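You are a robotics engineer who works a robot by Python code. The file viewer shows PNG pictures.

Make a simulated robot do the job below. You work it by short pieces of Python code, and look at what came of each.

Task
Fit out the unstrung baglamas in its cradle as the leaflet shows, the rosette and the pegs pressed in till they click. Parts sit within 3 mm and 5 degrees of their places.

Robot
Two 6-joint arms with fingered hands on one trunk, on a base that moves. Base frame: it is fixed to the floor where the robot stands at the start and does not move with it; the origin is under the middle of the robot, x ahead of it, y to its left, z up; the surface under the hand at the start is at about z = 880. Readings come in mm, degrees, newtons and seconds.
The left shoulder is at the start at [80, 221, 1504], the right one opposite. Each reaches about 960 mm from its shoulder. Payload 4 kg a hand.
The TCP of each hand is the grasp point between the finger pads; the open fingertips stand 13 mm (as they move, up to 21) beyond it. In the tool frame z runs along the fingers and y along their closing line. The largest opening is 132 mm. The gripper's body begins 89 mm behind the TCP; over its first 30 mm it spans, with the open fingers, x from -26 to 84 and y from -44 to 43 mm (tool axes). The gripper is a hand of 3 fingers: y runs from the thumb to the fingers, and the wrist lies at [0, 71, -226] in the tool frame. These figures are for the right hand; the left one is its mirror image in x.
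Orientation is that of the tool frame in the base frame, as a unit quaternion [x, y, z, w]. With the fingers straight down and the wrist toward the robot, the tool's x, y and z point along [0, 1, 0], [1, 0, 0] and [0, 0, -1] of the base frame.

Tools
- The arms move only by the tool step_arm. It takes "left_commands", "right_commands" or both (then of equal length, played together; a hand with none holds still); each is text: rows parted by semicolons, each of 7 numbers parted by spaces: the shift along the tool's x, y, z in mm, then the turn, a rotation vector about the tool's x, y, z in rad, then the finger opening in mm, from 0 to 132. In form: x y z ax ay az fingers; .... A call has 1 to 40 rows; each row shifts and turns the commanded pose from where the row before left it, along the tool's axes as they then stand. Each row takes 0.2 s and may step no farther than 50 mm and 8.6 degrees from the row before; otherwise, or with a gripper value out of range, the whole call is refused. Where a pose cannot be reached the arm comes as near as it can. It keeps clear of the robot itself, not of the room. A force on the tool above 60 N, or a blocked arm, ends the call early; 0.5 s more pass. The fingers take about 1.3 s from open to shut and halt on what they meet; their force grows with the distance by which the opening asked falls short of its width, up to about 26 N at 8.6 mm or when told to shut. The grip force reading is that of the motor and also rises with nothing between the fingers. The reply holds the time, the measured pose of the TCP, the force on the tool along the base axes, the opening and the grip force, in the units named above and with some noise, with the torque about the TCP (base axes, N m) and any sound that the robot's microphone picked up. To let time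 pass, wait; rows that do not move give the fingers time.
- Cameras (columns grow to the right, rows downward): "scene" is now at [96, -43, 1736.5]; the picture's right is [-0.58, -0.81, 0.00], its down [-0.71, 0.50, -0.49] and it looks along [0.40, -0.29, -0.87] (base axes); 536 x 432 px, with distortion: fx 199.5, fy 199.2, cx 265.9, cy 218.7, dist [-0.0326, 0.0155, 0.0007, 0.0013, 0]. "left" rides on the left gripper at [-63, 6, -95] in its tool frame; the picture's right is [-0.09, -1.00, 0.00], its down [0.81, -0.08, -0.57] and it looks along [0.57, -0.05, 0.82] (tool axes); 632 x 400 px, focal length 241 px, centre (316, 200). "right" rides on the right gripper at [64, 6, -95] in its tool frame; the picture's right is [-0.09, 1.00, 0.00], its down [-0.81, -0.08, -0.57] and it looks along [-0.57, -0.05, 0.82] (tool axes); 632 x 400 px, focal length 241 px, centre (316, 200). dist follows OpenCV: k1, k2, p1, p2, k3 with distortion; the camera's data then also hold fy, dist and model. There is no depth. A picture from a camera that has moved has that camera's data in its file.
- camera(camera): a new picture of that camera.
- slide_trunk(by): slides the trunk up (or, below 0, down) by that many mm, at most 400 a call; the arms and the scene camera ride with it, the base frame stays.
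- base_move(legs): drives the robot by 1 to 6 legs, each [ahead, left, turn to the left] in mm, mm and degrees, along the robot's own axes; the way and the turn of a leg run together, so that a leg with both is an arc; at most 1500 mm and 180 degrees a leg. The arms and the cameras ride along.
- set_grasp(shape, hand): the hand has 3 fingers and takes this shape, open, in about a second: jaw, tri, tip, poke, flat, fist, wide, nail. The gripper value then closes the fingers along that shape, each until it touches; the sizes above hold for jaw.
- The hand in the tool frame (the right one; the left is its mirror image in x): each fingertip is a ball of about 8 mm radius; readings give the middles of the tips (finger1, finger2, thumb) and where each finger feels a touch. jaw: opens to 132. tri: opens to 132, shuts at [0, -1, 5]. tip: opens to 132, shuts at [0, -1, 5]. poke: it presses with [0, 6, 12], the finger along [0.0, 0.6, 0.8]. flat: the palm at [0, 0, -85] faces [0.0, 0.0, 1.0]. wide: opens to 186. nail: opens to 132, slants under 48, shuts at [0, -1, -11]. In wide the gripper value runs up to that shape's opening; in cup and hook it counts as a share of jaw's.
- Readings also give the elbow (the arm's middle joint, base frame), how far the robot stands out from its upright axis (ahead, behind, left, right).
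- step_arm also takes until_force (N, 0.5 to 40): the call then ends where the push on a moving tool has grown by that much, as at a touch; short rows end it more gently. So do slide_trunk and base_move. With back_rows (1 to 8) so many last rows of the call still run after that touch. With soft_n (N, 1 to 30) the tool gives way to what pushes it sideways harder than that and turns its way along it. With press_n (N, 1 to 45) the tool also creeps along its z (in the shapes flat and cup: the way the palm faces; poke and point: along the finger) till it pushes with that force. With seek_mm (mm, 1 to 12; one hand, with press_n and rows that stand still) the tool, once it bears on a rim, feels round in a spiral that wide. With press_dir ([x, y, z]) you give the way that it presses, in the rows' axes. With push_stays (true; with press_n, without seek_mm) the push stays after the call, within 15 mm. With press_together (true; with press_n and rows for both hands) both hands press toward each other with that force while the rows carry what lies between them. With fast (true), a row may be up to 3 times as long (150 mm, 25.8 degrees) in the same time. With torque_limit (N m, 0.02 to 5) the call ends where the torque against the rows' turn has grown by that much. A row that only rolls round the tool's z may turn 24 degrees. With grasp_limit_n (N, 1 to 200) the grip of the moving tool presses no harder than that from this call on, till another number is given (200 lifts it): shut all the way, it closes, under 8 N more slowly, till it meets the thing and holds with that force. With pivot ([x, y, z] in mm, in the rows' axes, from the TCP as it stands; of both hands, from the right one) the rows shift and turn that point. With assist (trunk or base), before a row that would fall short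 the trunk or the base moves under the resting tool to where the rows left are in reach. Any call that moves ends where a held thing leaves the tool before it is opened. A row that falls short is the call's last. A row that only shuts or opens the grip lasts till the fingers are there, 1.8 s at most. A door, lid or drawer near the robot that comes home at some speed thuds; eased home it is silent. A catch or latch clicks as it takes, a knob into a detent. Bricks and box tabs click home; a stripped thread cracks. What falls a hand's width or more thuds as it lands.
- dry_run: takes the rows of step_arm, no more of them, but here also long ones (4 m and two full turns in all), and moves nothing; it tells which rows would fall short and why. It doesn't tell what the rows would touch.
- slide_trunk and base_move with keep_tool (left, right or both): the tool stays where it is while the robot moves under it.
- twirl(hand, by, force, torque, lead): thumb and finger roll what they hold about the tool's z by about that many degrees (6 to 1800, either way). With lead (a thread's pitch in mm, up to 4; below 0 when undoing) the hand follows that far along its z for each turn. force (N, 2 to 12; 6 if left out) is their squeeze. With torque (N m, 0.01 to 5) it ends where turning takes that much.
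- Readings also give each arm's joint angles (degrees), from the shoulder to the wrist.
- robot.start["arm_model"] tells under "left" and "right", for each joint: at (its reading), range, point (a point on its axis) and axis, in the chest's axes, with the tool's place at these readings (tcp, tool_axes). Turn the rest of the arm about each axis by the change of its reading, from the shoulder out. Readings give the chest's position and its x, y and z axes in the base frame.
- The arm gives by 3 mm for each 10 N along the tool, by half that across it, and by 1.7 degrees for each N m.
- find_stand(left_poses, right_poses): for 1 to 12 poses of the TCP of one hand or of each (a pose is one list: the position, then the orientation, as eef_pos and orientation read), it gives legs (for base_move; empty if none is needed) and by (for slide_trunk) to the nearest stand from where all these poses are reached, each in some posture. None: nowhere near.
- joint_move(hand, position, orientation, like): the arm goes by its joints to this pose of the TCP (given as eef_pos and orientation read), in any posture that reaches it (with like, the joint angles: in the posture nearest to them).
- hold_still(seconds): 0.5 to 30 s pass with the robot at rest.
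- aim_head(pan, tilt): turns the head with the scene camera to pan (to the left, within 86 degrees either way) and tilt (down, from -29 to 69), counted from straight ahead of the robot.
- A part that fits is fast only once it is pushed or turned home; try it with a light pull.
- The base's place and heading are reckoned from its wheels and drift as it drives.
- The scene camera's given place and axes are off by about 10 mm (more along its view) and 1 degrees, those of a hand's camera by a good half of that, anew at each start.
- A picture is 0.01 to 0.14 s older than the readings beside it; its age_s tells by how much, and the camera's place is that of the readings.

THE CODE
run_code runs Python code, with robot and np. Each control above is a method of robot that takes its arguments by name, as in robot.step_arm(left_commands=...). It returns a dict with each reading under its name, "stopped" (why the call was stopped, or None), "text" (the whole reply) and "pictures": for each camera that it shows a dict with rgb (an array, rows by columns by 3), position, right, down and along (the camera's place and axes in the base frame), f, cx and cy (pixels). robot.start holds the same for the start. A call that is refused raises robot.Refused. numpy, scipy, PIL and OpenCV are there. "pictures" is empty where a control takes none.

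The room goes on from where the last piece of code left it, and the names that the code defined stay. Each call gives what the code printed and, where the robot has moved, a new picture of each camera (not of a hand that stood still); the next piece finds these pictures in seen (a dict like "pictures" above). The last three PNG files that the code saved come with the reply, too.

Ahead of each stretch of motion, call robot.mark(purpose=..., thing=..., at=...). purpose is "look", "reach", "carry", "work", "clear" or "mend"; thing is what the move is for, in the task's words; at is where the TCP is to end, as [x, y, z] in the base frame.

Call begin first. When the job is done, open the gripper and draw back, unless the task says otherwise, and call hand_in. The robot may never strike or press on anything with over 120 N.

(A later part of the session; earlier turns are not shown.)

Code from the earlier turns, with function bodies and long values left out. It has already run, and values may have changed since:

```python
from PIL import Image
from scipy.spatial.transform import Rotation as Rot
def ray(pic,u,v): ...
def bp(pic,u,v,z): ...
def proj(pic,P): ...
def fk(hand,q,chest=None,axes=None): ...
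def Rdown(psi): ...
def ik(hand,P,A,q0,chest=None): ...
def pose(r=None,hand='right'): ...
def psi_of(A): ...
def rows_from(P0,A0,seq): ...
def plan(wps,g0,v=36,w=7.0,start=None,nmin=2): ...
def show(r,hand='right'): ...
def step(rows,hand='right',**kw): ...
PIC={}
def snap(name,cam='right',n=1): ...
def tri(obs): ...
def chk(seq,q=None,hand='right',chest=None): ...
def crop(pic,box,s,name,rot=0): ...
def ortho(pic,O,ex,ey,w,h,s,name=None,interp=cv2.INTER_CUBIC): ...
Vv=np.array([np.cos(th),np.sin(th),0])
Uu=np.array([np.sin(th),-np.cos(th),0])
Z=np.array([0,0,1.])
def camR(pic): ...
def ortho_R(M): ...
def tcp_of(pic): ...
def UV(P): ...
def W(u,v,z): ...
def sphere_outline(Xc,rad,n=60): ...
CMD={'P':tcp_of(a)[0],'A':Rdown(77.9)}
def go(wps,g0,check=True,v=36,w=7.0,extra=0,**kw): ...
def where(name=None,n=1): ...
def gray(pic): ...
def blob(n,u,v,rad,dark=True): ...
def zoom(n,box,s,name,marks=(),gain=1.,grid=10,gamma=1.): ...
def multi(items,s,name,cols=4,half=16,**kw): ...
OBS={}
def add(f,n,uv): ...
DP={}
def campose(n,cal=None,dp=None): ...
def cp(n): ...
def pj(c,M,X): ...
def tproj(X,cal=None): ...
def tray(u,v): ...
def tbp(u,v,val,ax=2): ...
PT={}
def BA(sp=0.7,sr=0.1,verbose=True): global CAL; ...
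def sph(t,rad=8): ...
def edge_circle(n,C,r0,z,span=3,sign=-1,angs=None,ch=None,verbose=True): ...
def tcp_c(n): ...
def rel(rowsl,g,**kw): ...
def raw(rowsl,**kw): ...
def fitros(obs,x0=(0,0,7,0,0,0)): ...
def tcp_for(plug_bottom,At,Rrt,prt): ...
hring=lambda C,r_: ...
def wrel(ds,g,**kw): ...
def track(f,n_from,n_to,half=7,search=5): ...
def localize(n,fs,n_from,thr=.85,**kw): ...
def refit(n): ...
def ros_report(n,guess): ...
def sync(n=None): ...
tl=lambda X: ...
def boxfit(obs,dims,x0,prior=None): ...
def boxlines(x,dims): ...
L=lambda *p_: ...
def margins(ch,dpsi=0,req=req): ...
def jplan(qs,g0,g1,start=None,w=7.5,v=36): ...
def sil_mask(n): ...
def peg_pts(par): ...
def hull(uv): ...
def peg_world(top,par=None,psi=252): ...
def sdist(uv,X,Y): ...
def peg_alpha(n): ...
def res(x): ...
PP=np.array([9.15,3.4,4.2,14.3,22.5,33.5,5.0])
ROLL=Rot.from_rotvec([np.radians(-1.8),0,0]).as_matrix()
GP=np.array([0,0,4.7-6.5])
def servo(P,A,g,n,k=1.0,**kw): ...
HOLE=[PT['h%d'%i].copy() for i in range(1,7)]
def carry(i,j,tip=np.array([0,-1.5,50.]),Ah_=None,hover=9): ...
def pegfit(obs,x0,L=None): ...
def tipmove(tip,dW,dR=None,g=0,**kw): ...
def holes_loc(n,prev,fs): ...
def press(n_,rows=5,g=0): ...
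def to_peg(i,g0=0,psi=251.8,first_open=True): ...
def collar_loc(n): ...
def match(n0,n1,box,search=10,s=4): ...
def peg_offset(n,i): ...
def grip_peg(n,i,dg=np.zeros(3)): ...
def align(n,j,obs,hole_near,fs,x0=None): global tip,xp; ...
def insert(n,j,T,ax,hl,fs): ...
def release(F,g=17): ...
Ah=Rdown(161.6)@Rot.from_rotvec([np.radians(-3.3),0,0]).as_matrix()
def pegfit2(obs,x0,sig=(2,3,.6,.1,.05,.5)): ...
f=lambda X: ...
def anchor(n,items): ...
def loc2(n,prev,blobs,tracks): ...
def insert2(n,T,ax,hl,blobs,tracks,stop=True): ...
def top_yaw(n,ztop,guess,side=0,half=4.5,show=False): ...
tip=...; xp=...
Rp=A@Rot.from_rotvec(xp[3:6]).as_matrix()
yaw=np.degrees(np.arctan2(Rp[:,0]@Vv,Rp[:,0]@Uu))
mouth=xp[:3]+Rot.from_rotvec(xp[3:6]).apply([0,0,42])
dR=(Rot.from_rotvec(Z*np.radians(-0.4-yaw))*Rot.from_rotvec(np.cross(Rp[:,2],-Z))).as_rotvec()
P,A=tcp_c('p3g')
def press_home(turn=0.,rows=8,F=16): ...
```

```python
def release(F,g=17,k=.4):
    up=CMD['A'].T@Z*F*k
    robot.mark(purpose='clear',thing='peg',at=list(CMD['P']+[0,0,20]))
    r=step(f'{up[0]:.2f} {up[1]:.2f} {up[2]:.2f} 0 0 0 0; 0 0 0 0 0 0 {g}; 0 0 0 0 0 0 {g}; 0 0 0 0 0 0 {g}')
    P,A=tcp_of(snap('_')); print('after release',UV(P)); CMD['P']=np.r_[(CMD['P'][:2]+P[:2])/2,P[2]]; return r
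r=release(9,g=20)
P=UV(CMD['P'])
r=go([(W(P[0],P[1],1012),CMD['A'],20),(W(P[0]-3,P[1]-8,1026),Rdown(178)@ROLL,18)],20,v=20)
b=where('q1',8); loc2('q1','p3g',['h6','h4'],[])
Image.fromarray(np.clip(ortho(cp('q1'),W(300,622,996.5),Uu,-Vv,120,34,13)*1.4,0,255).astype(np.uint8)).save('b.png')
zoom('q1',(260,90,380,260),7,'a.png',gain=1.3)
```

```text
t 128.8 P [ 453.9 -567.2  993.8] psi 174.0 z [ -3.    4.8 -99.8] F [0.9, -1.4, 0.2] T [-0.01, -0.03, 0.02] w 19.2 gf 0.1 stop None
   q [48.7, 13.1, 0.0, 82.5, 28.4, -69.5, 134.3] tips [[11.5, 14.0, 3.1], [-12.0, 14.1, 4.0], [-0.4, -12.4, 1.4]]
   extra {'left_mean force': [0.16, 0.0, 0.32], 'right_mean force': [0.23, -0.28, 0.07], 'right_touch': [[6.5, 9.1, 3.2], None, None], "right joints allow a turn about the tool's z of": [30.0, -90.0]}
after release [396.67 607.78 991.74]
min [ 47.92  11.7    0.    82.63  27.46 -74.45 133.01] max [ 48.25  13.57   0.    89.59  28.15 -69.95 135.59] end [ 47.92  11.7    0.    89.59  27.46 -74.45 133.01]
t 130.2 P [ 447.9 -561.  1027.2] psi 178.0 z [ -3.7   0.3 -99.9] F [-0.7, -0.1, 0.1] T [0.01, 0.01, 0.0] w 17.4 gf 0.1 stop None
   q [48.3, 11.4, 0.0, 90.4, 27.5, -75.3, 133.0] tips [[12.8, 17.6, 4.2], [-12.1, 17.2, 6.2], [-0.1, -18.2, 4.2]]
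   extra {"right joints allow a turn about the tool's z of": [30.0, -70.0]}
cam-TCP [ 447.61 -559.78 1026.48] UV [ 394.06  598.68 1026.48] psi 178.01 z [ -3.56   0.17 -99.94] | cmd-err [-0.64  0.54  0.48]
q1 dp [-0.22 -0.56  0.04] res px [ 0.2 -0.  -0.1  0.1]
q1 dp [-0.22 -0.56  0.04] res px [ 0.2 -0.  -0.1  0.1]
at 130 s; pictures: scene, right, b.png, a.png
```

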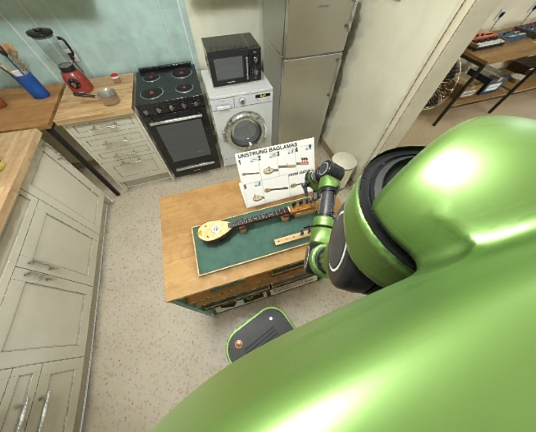

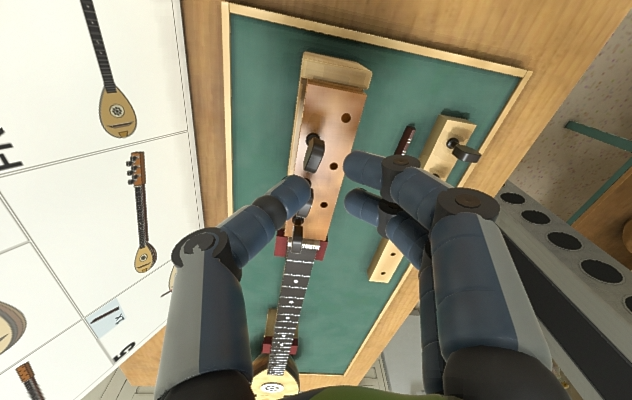

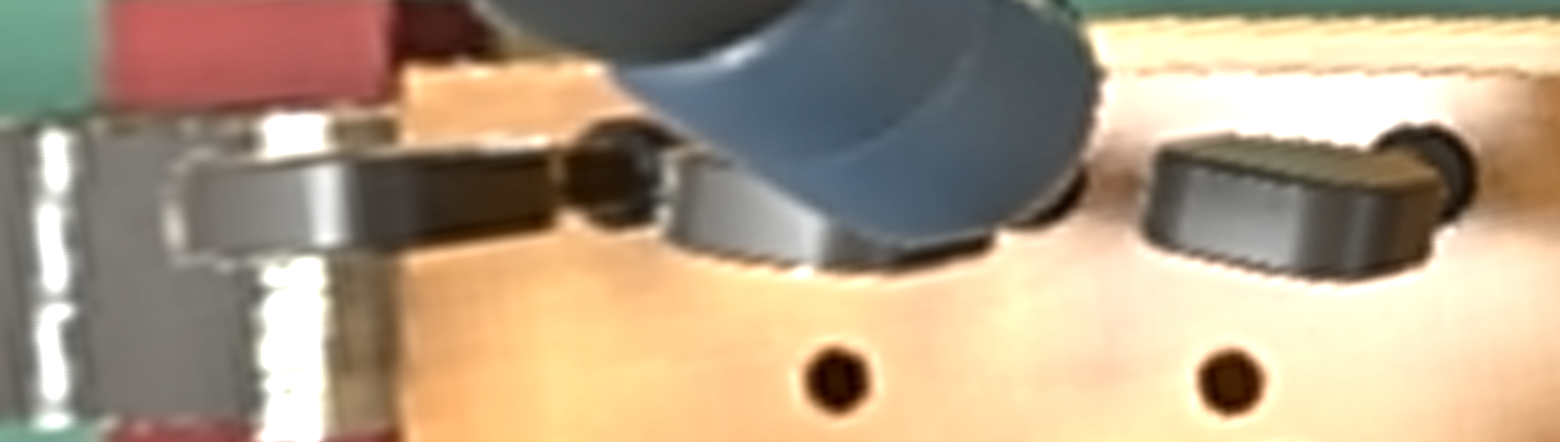

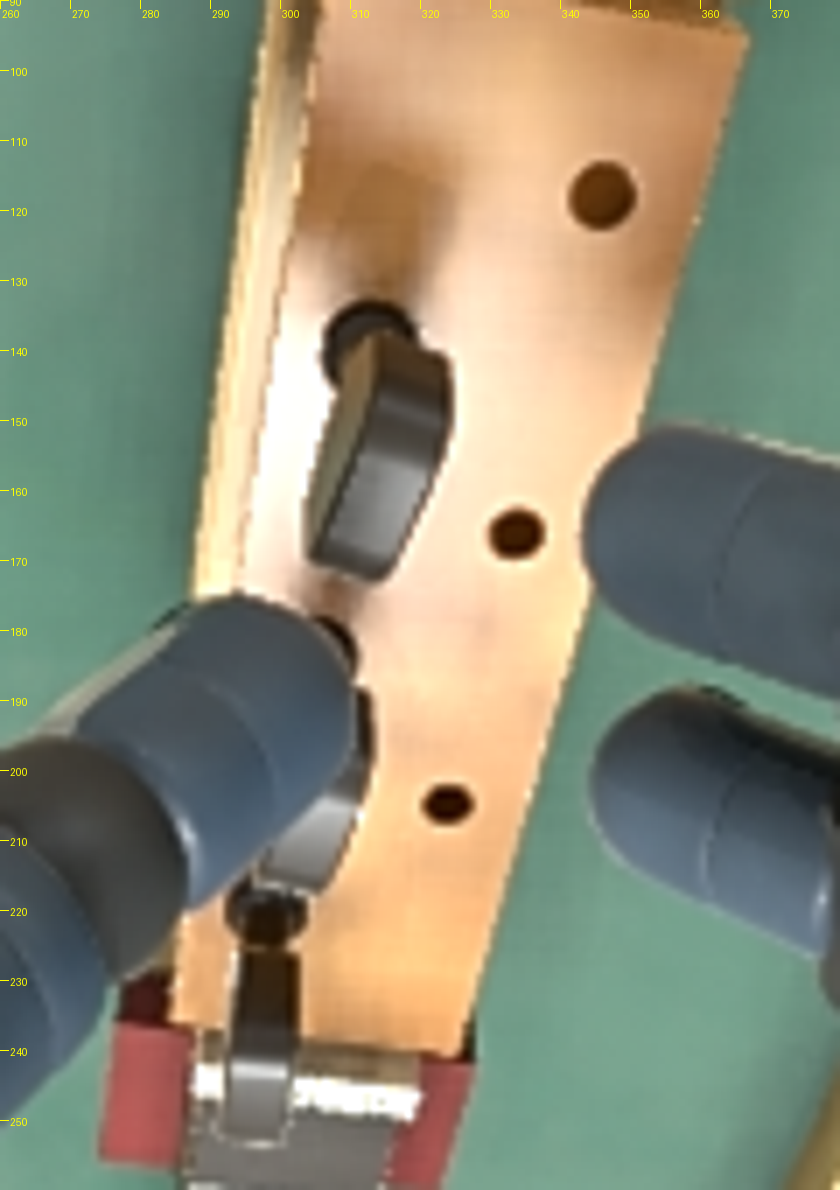

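```python
sync('q1')
At=Rdown(151.0)@Rot.from_rotvec([np.radians(-2),0,0]).as_matrix()
top=HOLE[4]*[1,1,0]+Z*996.5
tg=top-At@GP
robot.mark(purpose='mend',thing='peg',at=list(tg))
r=go([(tg+[0,0,22],Rdown(154)@ROLL,18),(tg,At,18)],18,v=14,w=7,extra=2)
b=where('t1',8); loc2('t1','q1',['h6'],[])
P,A=tcp_c('t1'); print('top in tool',A.T@(top-P))
zoom('t1',(290,140,360,230),12,'a.png',gain=1.5,grid=5)
```

```text
min [ 44.63  10.2    0.    86.37  11.04 -73.67 135.42] max [ 47.66  11.53   0.    90.07  26.17 -60.08 162.01] end [ 44.63  10.2    0.    86.37  11.04 -60.08 162.01]
t 132.3 P [ 452.5 -566.   994.6] psi 151.1 z [ -3.1   2.1 -99.9] F [-0.2, 0.8, 0.3] T [0.0, 0.03, 0.0] w 18.1 gf 0.0 stop None
   q [45.1, 10.0, 0.0, 86.8, 11.7, -60.5, 161.4] tips [[12.8, 17.6, 4.2], [-11.5, 17.0, 5.7], [-0.1, -18.2, 4.2]]
   extra {'left_mean force': [0.37, -0.64, -0.01], 'right_mean force': [-0.15, 0.42, -0.1], "right joints allow a turn about the tool's z of": [0.0, -110.0]}
cam-TCP [ 452.36 -566.36  993.07] UV [398.85 605.24 993.07] psi 151.10 z [ -3.04   1.89 -99.94] | cmd-err [-0.33 -1.79 -1.63]
t1 dp [-1.55 -0.07  0.58] res px [0.1 0.2]
t1 dp [-1.55 -0.07  0.58] res px [0.1 0.2]
top in tool [-0.22  0.25 -2.85]
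at 132 s; pictures: scene, right, a.png
```

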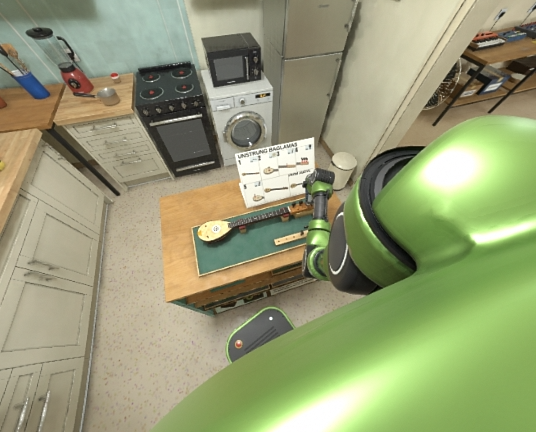

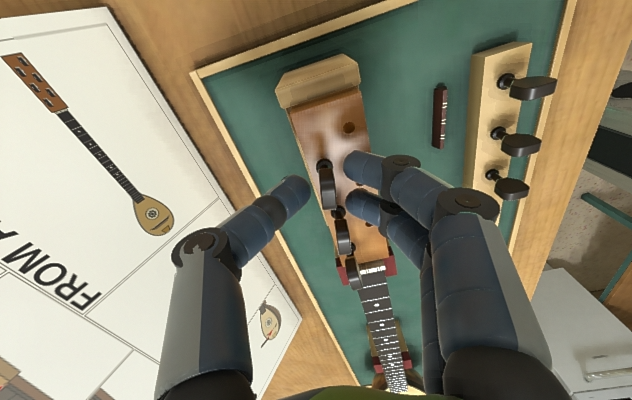

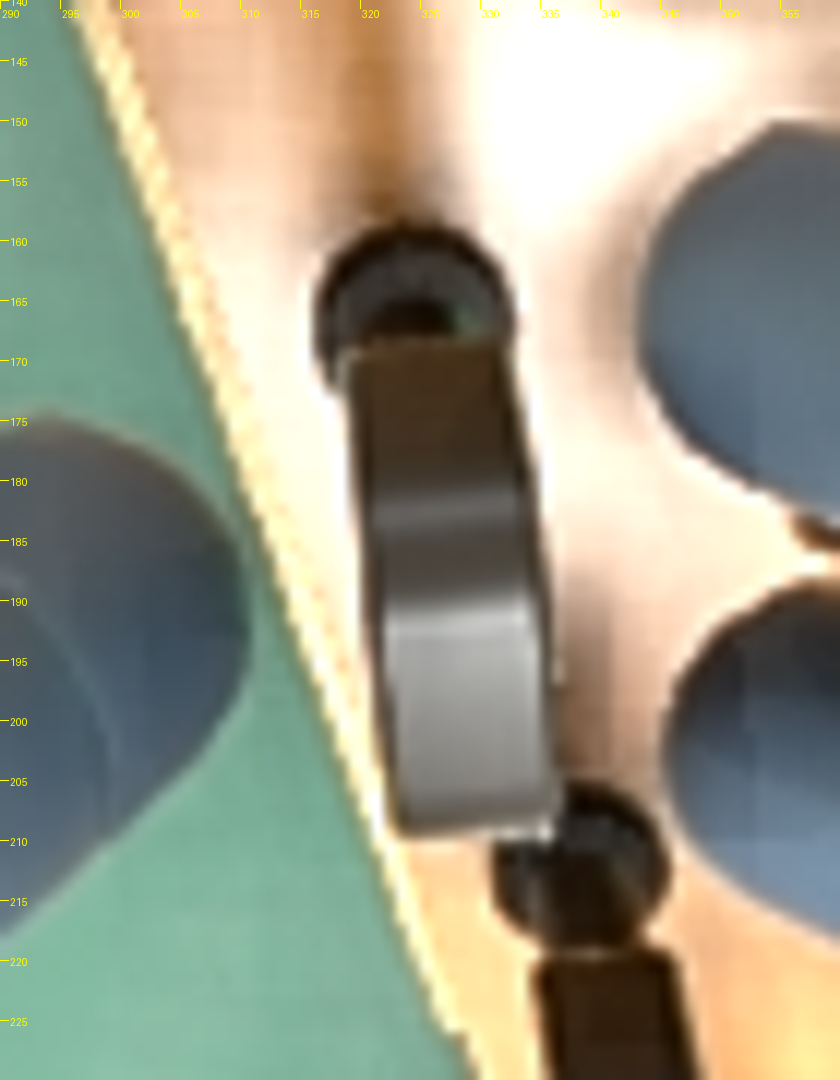

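```python
r=raw([(-0.3,0,0,0,0,0,11),(0,0,0,0,0,0,0),(0,0,0,0,0,0,0)],grasp_limit_n=12)
where('t2',4); loc2('t2','t1',['h6'],[])
w=CMD['A'].T@Z*np.radians(11/5)
r=raw([(0,0,0,*w,0)]*5+[(0,0,0,0,0,0,0)]*2,torque_limit=0.1)
b=where('t3',8); loc2('t3','t2',['h6'],[])
ims=[np.clip(ortho(cp(n),W(345,617,996.5),Uu,-Vv,75,24,20)*1.4,0,255).astype(np.uint8) for n in('t2','t3')]
Image.fromarray(np.vstack(ims)).save('b.png')
```

```text
t 134.1 P [ 452.2 -565.8  995. ] psi 151.1 z [ -3.2   1.8 -99.9] F [-0.3, -0.7, 0.7] T [0.0, 0.0, 0.0] w 10.2 gf 12.5 stop None
   q [45.1, 9.9, 0.0, 87.0, 11.6, -60.6, 161.4] tips [[11.9, 9.7, 4.3], [-11.8, 10.6, 4.5], [-1.0, -9.9, 2.4]]
   extra {'left_mean force': [-0.04, -0.13, -0.19], 'right_mean force': [0.55, -0.42, -0.23], 'right_touch': [[8.5, 5.8, 2.9], [-11.3, 4.5, 3.4], [-0.4, -3.1, 2.2]], "right joints allow a turn about the tool's z of": [0.0, -110.0]}
cam-TCP [ 452.04 -566.18  993.55] UV [398.78 604.88 993.55] psi 151.10 z [ -3.05   1.86 -99.94] | cmd-err [-0.79 -1.87 -1.15]
t2 dp [-2.   -0.09  0.73] res px [0.1 0.2]
t2 dp [-2.   -0.09  0.73] res px [0.1 0.2]
t 135.8 P [ 453.  -566.5  996.3] psi 161.9 z [  -2.8    1.4 -100. ] F [0.5, 0.0, 0.2] T [-0.01, 0.01, 0.01] w 8.4 gf 8.1 stop None
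   q [46.7, 10.7, 0.0, 86.0, 19.7, -63.5, 148.0] tips [[11.8, 11.2, 4.5], [-12.4, 10.1, 3.9], [0.1, -9.9, 3.7]]
   extra {'left_mean force': [-0.33, -0.14, 0.11], 'right_mean force': [0.27, -0.44, -0.31], 'right_touch': [[9.3, 5.4, 4.4], [-11.4, 4.2, 4.2], [-0.2, -3.0, 2.4]], "right joints allow a turn about the tool's z of": [10.0, -100.0]}
cam-TCP [ 453.79 -566.02  995.49] UV [398.09 606.49 995.49] psi 161.80 z [ -2.69   1.58 -99.95] | cmd-err [ 0.95 -1.71  0.79]
t3 dp [-0.54 -1.16  0.39] res px [0.1 0.1]
t3 dp [-0.54 -1.16  0.39] res px [0.1 0.1]
at 136 s; pictures: scene, right, b.png
```

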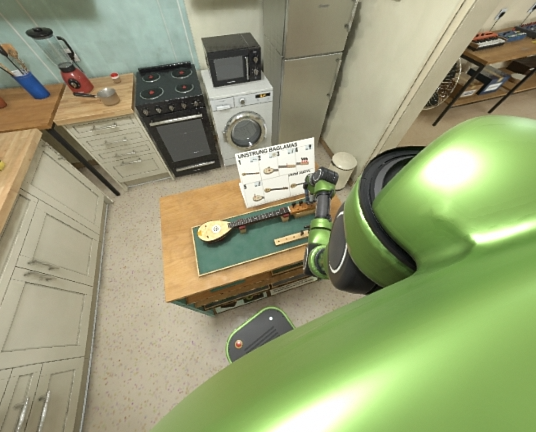

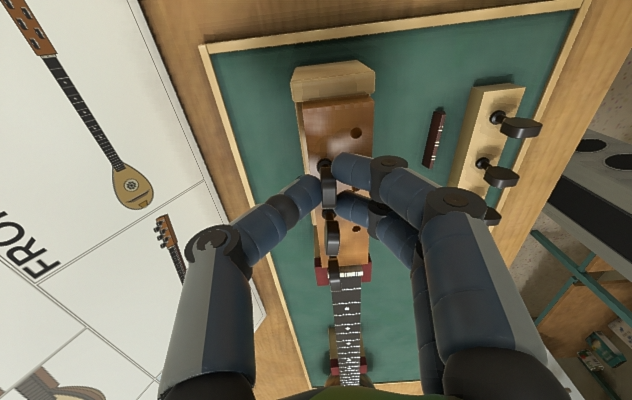

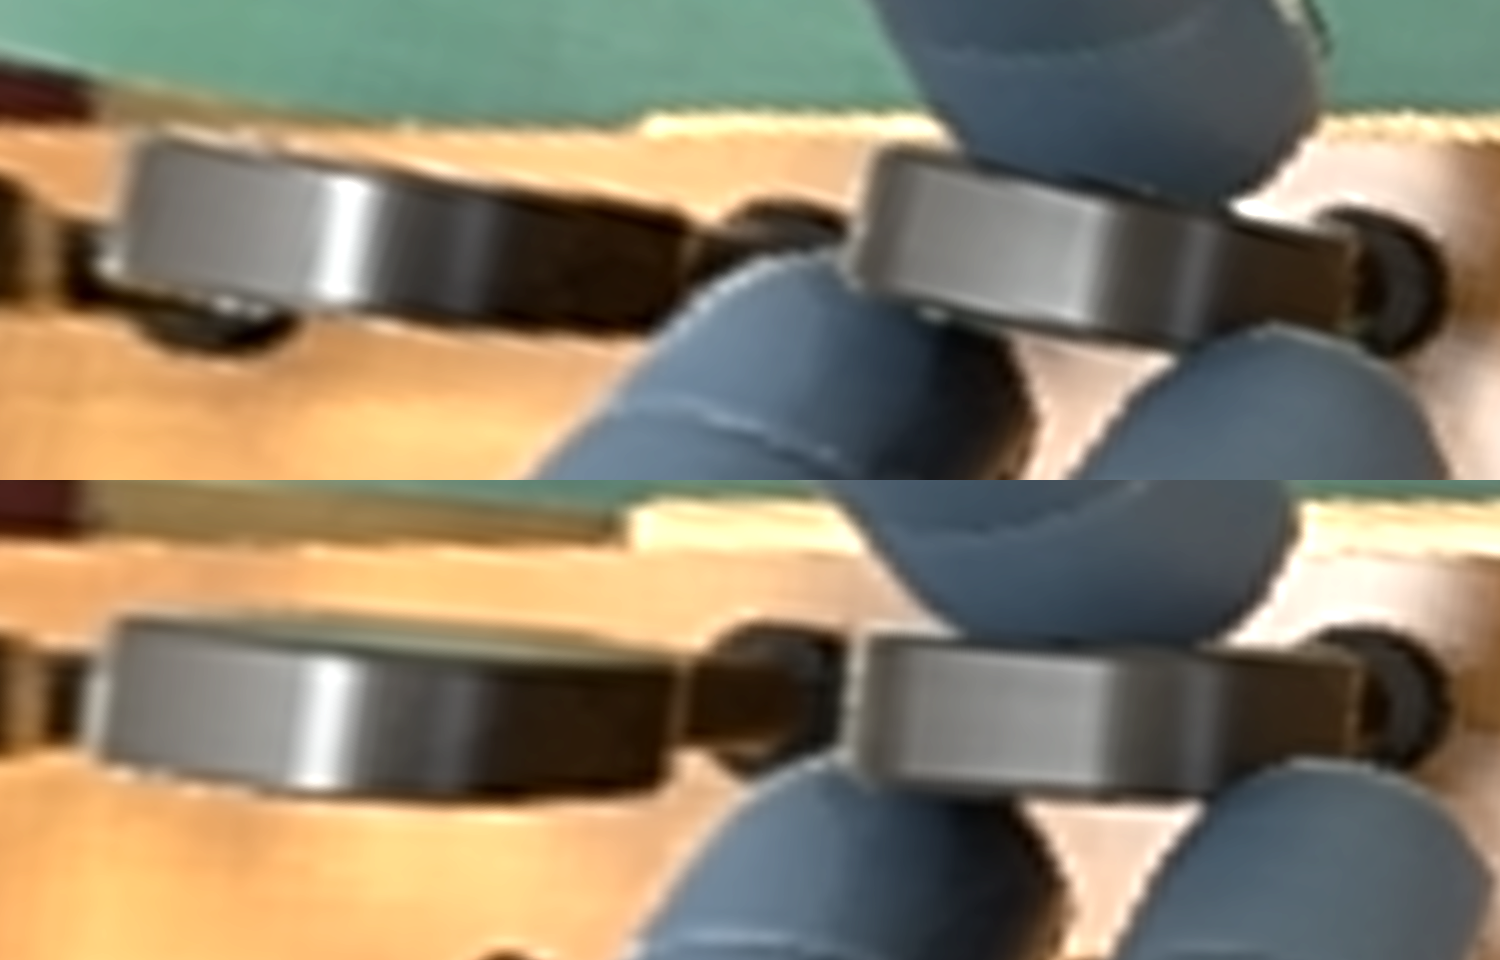

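```python
print(list(PIC.keys())[-20:]); print(list(DP.keys())[-10:]); print({k:np.round(UV(v),1) for k,v in PT.items()})
print(GP,Ah)
where('u0',6)
Image.fromarray(np.asarray(PIC['u0']['rgb']).astype(np.uint8)).resize((1264,800),Image.BICUBIC).save('a.png')
```

```text
['p2a', 'p2b', 'p2c', 'p2c2', 'p2c3', 'p2c4', 'p3a', 'p3b', 'p3c', 'p3c2', 'p3c3', 'p3d', 'p3e', 'p3f', 'p3g', 'p3h', 'q1', 't1', 't2', 't3']
['p3c2', 'p3c3', 'p3d', 'p3e', 'p3f', 'p3g', 'q1', 't1', 't2', 't3']
{'ros': array([ 73. , 501.1, 901.2]), 'dot1': array([215.9, 641. , 922.2]), 'dot2': array([169.9, 637.6, 924.9]), 'dot3': array([110.7, 647.6, 943.2]), 'rackFL': array([177. , 482.2, 909.5]), 'lros': array([173.5, 743.8, 924.2]), 'lT': array([208. , 724.4, 890.4]), 'supB': array([ 56.9, 571.2, 892.1]), 'padA': array([ 57.1, 570.4, 951.1]), 'hdNR': array([433.1, 576.5, 961.3]), 'hdFR': array([433.3, 616.3, 962. ]), 'matFR': array([467.3, 686.5, 894.5]), 'stopN': array([446. , 572.9, 950.4]), 'dotB': array([196.2, 597.1, 964.5]), 'fret5N': array([206. , 582.9, 964.6]), 'fret5F': array([205.6, 610.9, 964.6]), 'dotC': array([160.7, 597.1, 964.7]), 'ros2': array([143. , 457.5, 901.5]), 'nutA': array([ 11.1, 486. , 902.6]), 'nutB': array([-17.9, 494.7, 903. ]), 'rackNL': array([177.1, 452.1, 909.8]), 'hole': array([-79.4, 597.1, 962.5]), 'fbF': array([-21.9, 611.1, 964.4]), 'fbN': array([-22.1, 583.4, 964.1]), 'matNLi': array([-205.7,  424.1,  896.1]), 'mkF': array([-120.7,  640.2,  963.4]), 'tpF': array([-151.9,  612.5,  963. ]), 'nutAb': array([ 11.2, 485.7, 892.7]), 'h1': array([321.8, 605.3, 963.3]), 'h2': array([340.8, 585.9, 962.2]), 'h3': array([359.6, 605.5, 962.7]), 'h4': array([378.4, 585.5, 962.7]), 'h5': array([397.1, 605.1, 963. ]), 'h6': array([416. , 585.3, 962.7]), 'dotA': array([236.3,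 596.6, 964.9]), 'dotD': array([114.4, 597.5, 964.6]), 'hdNL': array([298.2, 576.6, 961.3]), 'hdFL': array([298.8, 614.4, 964.2]), 'eNR': array([433.3, 576.7, 962.6]), 'eFR': array([433.4, 616.3, 962.6])}
[ 0.   0.  -1.8] [[-0.32 -0.95 -0.05]
 [-0.95  0.32  0.02]
 [ 0.    0.06 -1.  ]]
cam-TCP [ 453.79 -566.02  995.49] UV [398.09 606.49 995.49] psi 161.80 z [ -2.69   1.58 -99.95] | cmd-err [ 0.95 -1.71  0.79]
at 136 s; pictures: a.png
```

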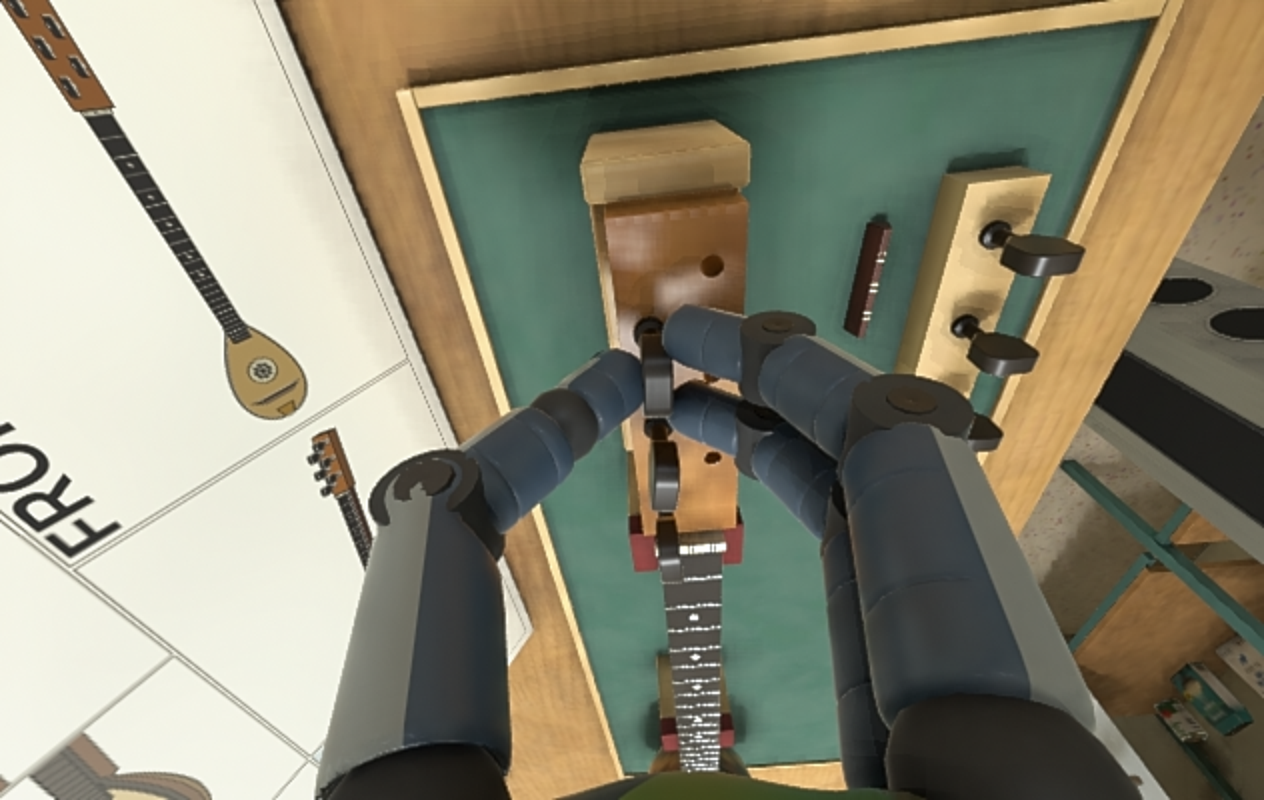

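```python
holes_loc('u0','t3',['h6'])
print(UV(tcp_c('u0')[0]),psi_of(tcp_c('u0')[1]))
def pegmarks(n,j,yaw=0,top=996.5,C=None):
    C=HOLE[j] if C is None else C
    T=np.r_[C[:2],top]
    return [hull(pj(*campose(n),p)) for p in peg_world(T,psi=162+yaw)]
m=pegmarks('u0',4)+pegmarks('u0',2)+pegmarks('u0',0)
a=zoom('u0',(300,150,370,300),7,None,gain=1.8,gamma=.8)
b=zoom('u0',(300,150,370,300),7,None,marks=m,gain=1.8,gamma=.8)
im=Image.new('RGB',(a.width*2,a.height)); im.paste(a,(0,0)); im.paste(b,(a.width,0)); im.save('a.png')
print(PP)
```

```text
u0 dp [-0.55 -1.16  0.39] res px [0.1 0.1]
[397.54 605.33 995.88] 161.78405791308458
[ 9.15  3.65  4.2  14.3  22.5  33.5   5.  ]
at 136 s; pictures: a.png
```

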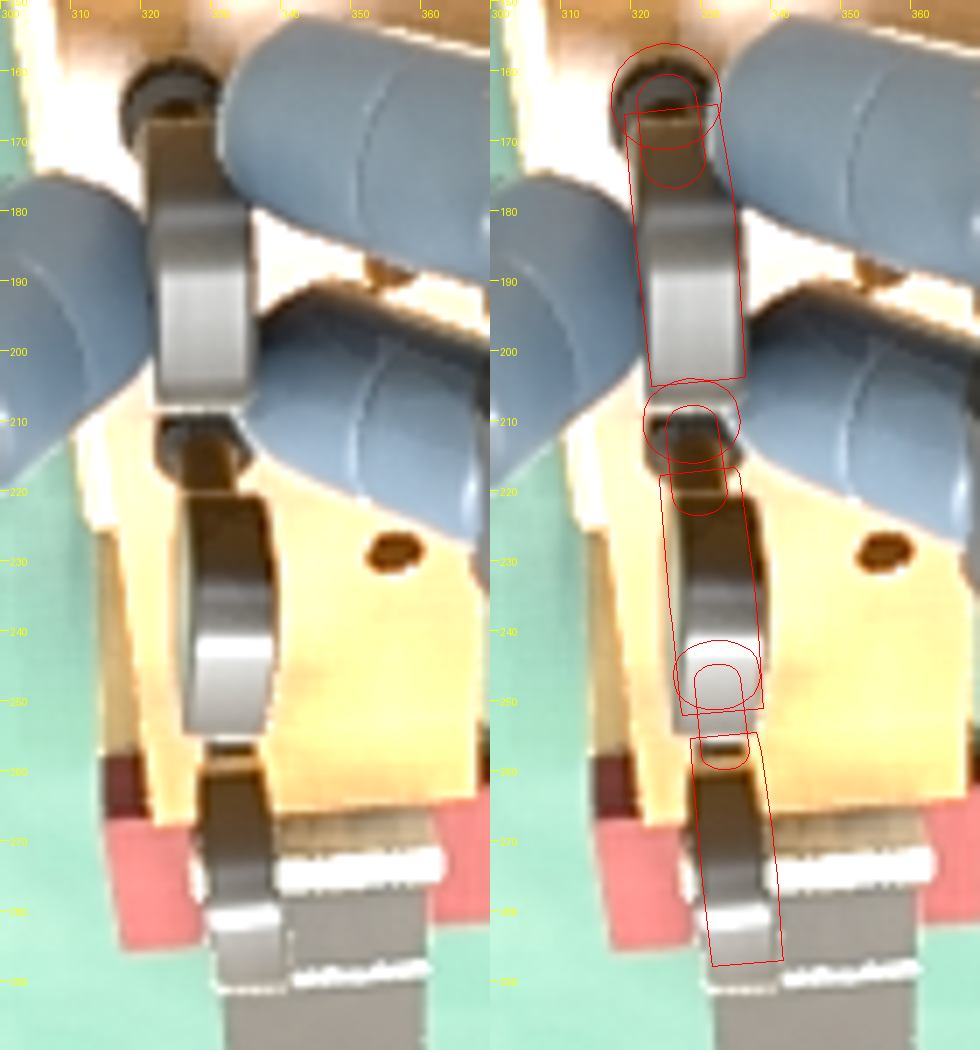

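```python
print(pj(*campose('u0'),PT['h2']),pj(*campose('u0'),PT['h6']),blob('u0',356.5,229,6),OBS['h6']['u0'])
for f in ['dotA','dotB','dotC','dotD']: print(f,pj(*campose('u0'),PT[f]))
im=ortho(cp('u0'),W(305,620,996.5),Uu,-Vv,115,30,10)
im=np.clip((im/255.*1.8)**.8*255,0,255).astype(np.uint8); Image.fromarray(im).save('a.png')
zoom('u0',(300,90,390,370),4,'b.png',marks=[pj(*campose('u0'),PT[f]) for f in ['h2','h4','h6','dotA','dotB','dotC','dotD','eNR','eFR']])
```

```text
[[355.94 226.86]] [[356.08 131.81]] (np.float64(356.52), np.float64(228.77)) (np.float64(355.95), np.float64(131.75))
dotA [[346.55 306.75]]
dotB [[347.21 326.48]]
dotC [[348.06 341.67]]
dotD [[348.71 358.32]]
at 136 s; pictures: a.png, b.png
```

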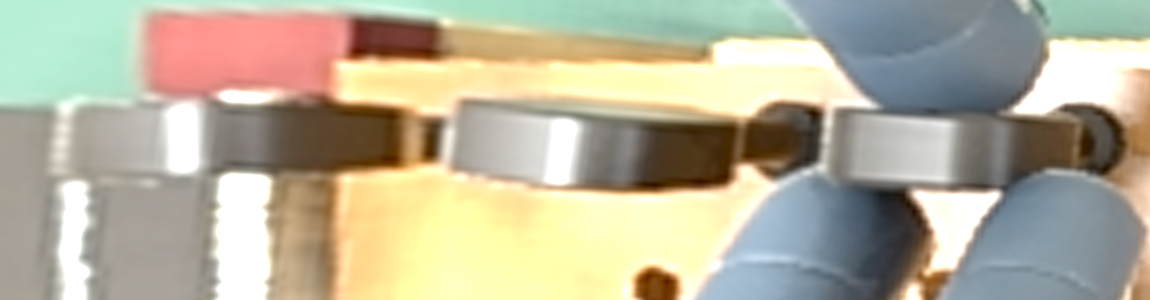

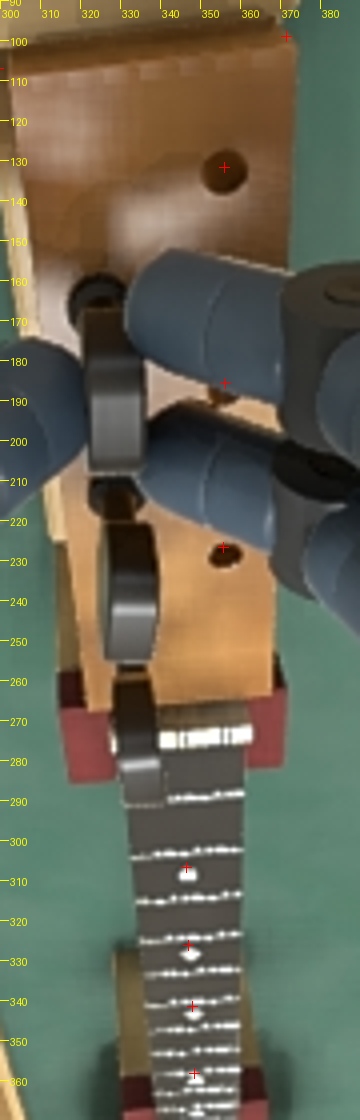

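```python
robot.mark(purpose='work',thing='peg',at=list(CMD['P']))
w=CMD['A'].T@Z*np.radians(2.7)
r=raw([(0,0,0)+tuple(w)+(0,),(0,0,0,0,0,0,0)],torque_limit=0.1)
where('u1',4)
robot.mark(purpose='reach',thing='peg',at=list(np.r_[HOLE[2][:2],995.5]))
r=raw([(0,0,0,0,0,0,23),(0,0,0,0,0,0,23),(0,0,0,0,0,0,23)])
where('u2',4)
print(CMD['P'],UV(CMD['P']))
def loc3(n,prev,fs,rad=6):
    DP[n]=DP[prev].copy()
    for f in fs:
        dark=not f.startswith('dot')
        add(f,n,blob(n,*pj(*campose(n),PT[f])[0],rad if dark else 2.6,dark))
    refit(n); P,A=tcp_c(n); print('tcp',UV(P),'psi %.1f'%psi_of(A))
def pegview(n,js,box,s=7,file='a.png',yaws=None):
    m=[]
    for k,j in enumerate(js): m+=pegmarks(n,j,0 if yaws is None else yaws[k])[:1]
    a=zoom(n,box,s,None,gain=1.8,gamma=.8); b=zoom(n,box,s,None,marks=m,gain=1.8,gamma=.8)
    im=Image.new('RGB',(a.width*2,a.height)); im.paste(a,(0,0)); im.paste(b,(a.width,0)); im.save(file)
DP['u0']=DP['u0']+np.r_[W(1.2,0,0),0,0,0]
loc3('u2','u0',['h2'])
pegview('u2',[4,2,0],(300,150,370,300))
```

```text
t 136.5 P [ 452.7 -566.4  996.6] psi 164.3 z [  -2.8    1.4 -100. ] F [1.0, 1.1, -0.4] T [0.02, 0.02, -0.06] w 8.4 gf 8.2 stop None
   q [47.0, 10.9, 0.0, 85.9, 21.3, -64.5, 145.0] tips [[11.8, 11.2, 4.5], [-12.4, 10.1, 3.9], [0.1, -9.9, 3.7]]
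   extra {'right_touch': [[9.8, 5.0, 3.8], [-11.0, 3.3, 4.2], [0.0, -2.8, 2.9]], "right joints allow a turn about the tool's z of": [20.0, -100.0]}
cam-TCP [ 453.27 -566.47  994.17] UV [398.68 606.13 994.17] psi 164.37 z [ -2.97   1.34 -99.95] | cmd-err [ 0.44 -2.16 -0.53]
t 138.0 P [ 452.5 -566.   996.4] psi 164.5 z [  -2.8    1.4 -100. ] F [-0.1, -0.4, 1.1] T [-0.03, 0.05, -0.02] w 21.9 gf 0.0 stop None
   q [47.0, 10.9, 0.0, 85.9, 21.3, -64.5, 144.9] tips [[12.1, 20.3, 5.9], [-12.2, 18.8, 4.8], [0.2, -19.4, 3.2]]
   extra {'left_mean force': [0.01, 0.21, -0.16], 'right_mean force': [0.29, -0.2, -0.12], "right joints allow a turn about the tool's z of": [20.0, -100.0]}
cam-TCP [ 453.05 -566.13  993.97] UV [398.43 605.82 993.97] psi 164.45 z [ -3.01   1.34 -99.95] | cmd-err [ 0.21 -1.82 -0.73]
[ 452.83 -564.31  994.7 ] [396.76 605.05 994.7 ]
u2 dp [-0.32 -0.94  0.46] res px [0.1 0.1]
tcp [398.11 604.88 994.43] psi 164.5
at 138 s; pictures: scene, right, a.png
```

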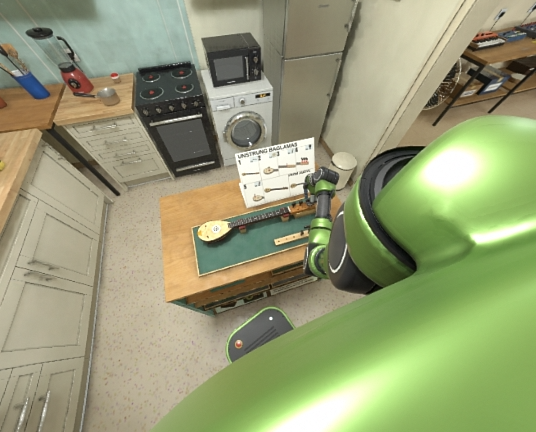

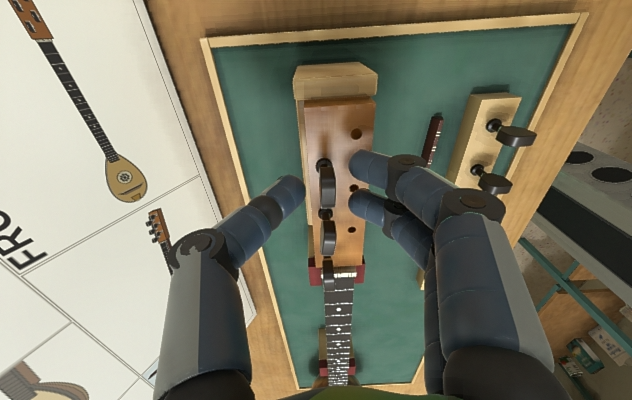

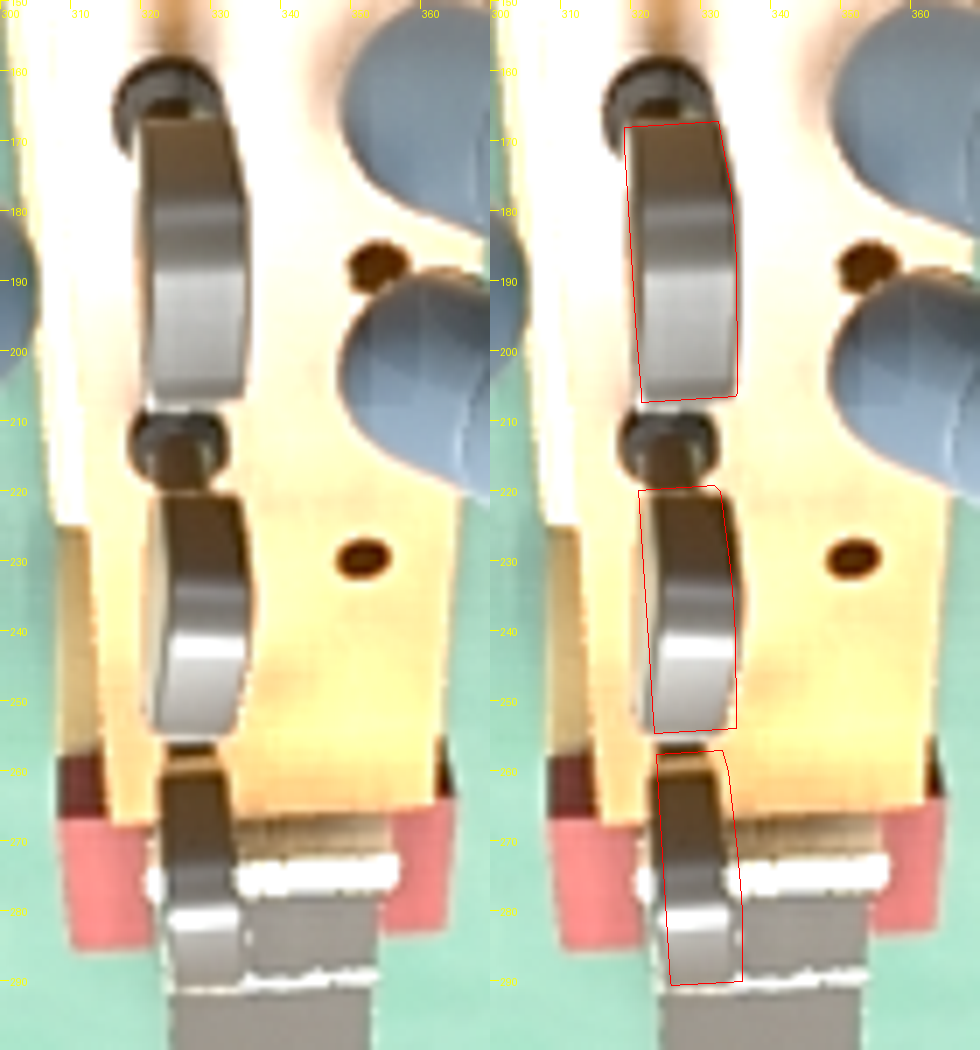

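```python
from scipy.ndimage import map_coordinates, gaussian_filter
def prof_curve(par=PP,npts=60):
    w,t,zs,zb,zn,zc,rc=par
    pr=np.array([(-(w-2.2),.55),(-(w-4.2),0),(w-4.2,0),(w-2.2,.55),(w-.7,2.1),(w,zs),(w,zb)])
    s=np.r_[0,np.cumsum(np.linalg.norm(np.diff(pr,axis=0),axis=1))]; ss=np.linspace(0,s[-1],npts)
    return np.c_[np.interp(ss,s,pr[:,0]),np.interp(ss,s,pr[:,1])]
def peg_edges(n,C,yaw,t=3.65,top=996.5):
    pr=prof_curve(); A=Rdown(162+yaw); T=np.r_[C[:2],top]
    return [pj(*campose(n),T+np.c_[pr[:,0],np.full(len(pr),e*t),pr[:,1]]@A.T) for e in(-1,1)]
def yawfit(n,j,top=996.5,C0=None,verbose=True,ts=(3.3,3.5,3.7)):
    rgb=np.asarray(PIC[n]['rgb'],float); g=np.log(gaussian_filter(rgb,(.4,.4,0))+15)
    best=[]
    C0=HOLE[j] if C0 is None else C0
    for yaw in np.arange(-14,14.1,.5):
        b=(-1e9,)
        for dv in np.arange(-2.4,2.41,.1):
          for t in ts:
            L,R=peg_edges(n,C0+dv*Vv,yaw,t,top)
            s=0
            for E,sg in((L,-1),(R,1)):
                o=np.array([map_coordinates(g[...,c],[E[:,1]-.5,E[:,0]-.5+sg*.6],order=1)-map_coordinates(g[...,c],[E[:,1]-.5,E[:,0]-.5-sg*.6],order=1) for c in range(3)])
                s+=np.sqrt(np.linalg.norm(o,axis=0)+.02).mean()
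            if s>b[0]: b=(s,yaw,dv,t)
        best.append(b)
    b=max(best); 
    if verbose: print('peg',j,'yaw',b[1],'dv %.1f'%b[2],'t',b[3],'score %.3f'%b[0],'near-best yaws',[x[1] for x in best if x[0]>b[0]-.01])
    return b
print(UV(cp('u2')['position']))
ms=[]
for j in (4,2,0):
    b=yawfit('u2',j,ts=(3.5,)); ms+=peg_edges('u2',HOLE[j]+b[2]*Vv,b[1],b[3])
zoom('u2',(305,150,350,300),9,'a.png',marks=ms,gain=1.8,gamma=.8)
```

```text
[ 468.15  610.19 1099.36]
peg 4 yaw 0.0 dv -0.4 t 3.5 score 1.818 near-best yaws [np.float64(-0.5), np.float64(0.0), np.float64(0.5)]
peg 2 yaw -6.0 dv -0.1 t 3.5 score 1.768 near-best yaws [np.float64(-6.0), np.float64(-5.5), np.float64(-5.0)]
peg 0 yaw 0.5 dv 1.1 t 3.5 score 1.690 near-best yaws [np.float64(-0.5), np.float64(0.0), np.float64(0.5), np.float64(1.0), np.float64(1.5), np.float64(2.0)]
at 138 s; pictures: a.png
```

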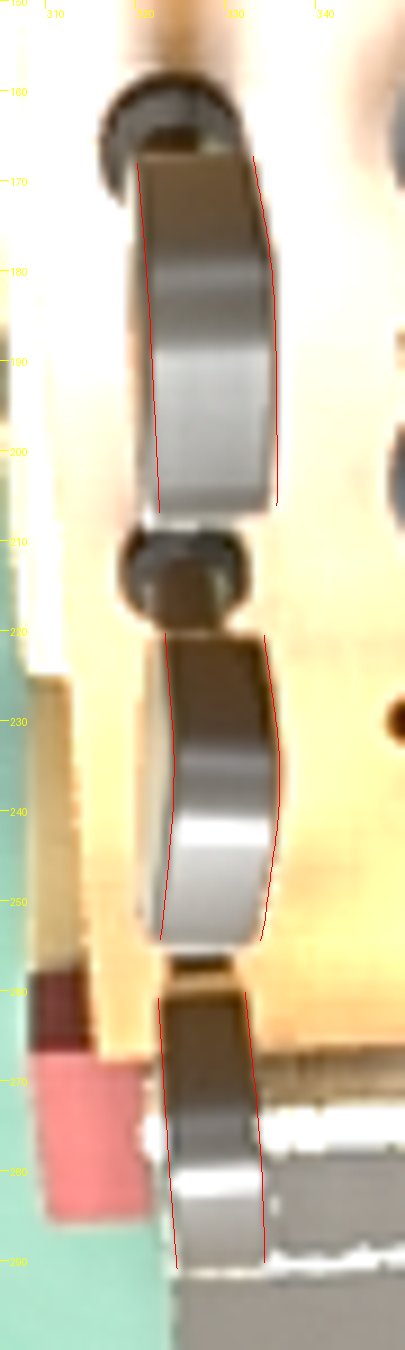

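```python
tg=CMD['P']+W(-38.0,0.3,0.5)-W(0,0,0)
robot.mark(purpose='reach',thing='peg',at=list(tg))
r=go([(tg,Rdown(156)@ROLL,18)],23,v=14,w=4,extra=2)
where('u3',4); loc3('u3','u2',['h2'])
Image.fromarray(np.asarray(PIC['u3']['rgb']).astype(np.uint8)).crop((230,50,450,330)).resize((880,1120),Image.BICUBIC).save('a.png')
```

```text
min [ 40.82   7.85   0.    85.78  11.83 -63.55 147.09] max [ 45.7   10.66   0.    89.43  19.68 -60.82 160.81] end [ 40.82   7.85   0.    89.43  11.83 -60.82 160.81]
t 139.5 P [ 465.8 -530.9  997. ] psi 155.9 z [  -2.6    1.1 -100. ] F [-0.3, 0.2, -0.1] T [-0.04, 0.0, 0.0] w 19.8 gf 0.0 stop None
   q [41.3, 7.5, 0.0, 90.4, 12.2, -61.2, 160.5] tips [[12.1, 16.9, 5.0], [-12.5, 16.9, 4.8], [0.1, -18.3, 4.3]]
   extra {'left_mean force': [-0.03, -0.34, 0.17], 'right_mean force': [0.16, -0.21, 0.25], "right joints allow a turn about the tool's z of": [0.0, -110.0]}
cam-TCP [ 466.1  -530.3   995.51] UV [360.31 607.16 995.51] psi 155.84 z [ -2.6    1.23 -99.96] | cmd-err [ 1.23 -2.04  0.31]
u3 dp [-0.86 -1.51  0.7 ] res px [0.2 0.1]
tcp [359.46 605.65 996.2 ] psi 155.8
at 140 s; pictures: scene, right, a.png
```

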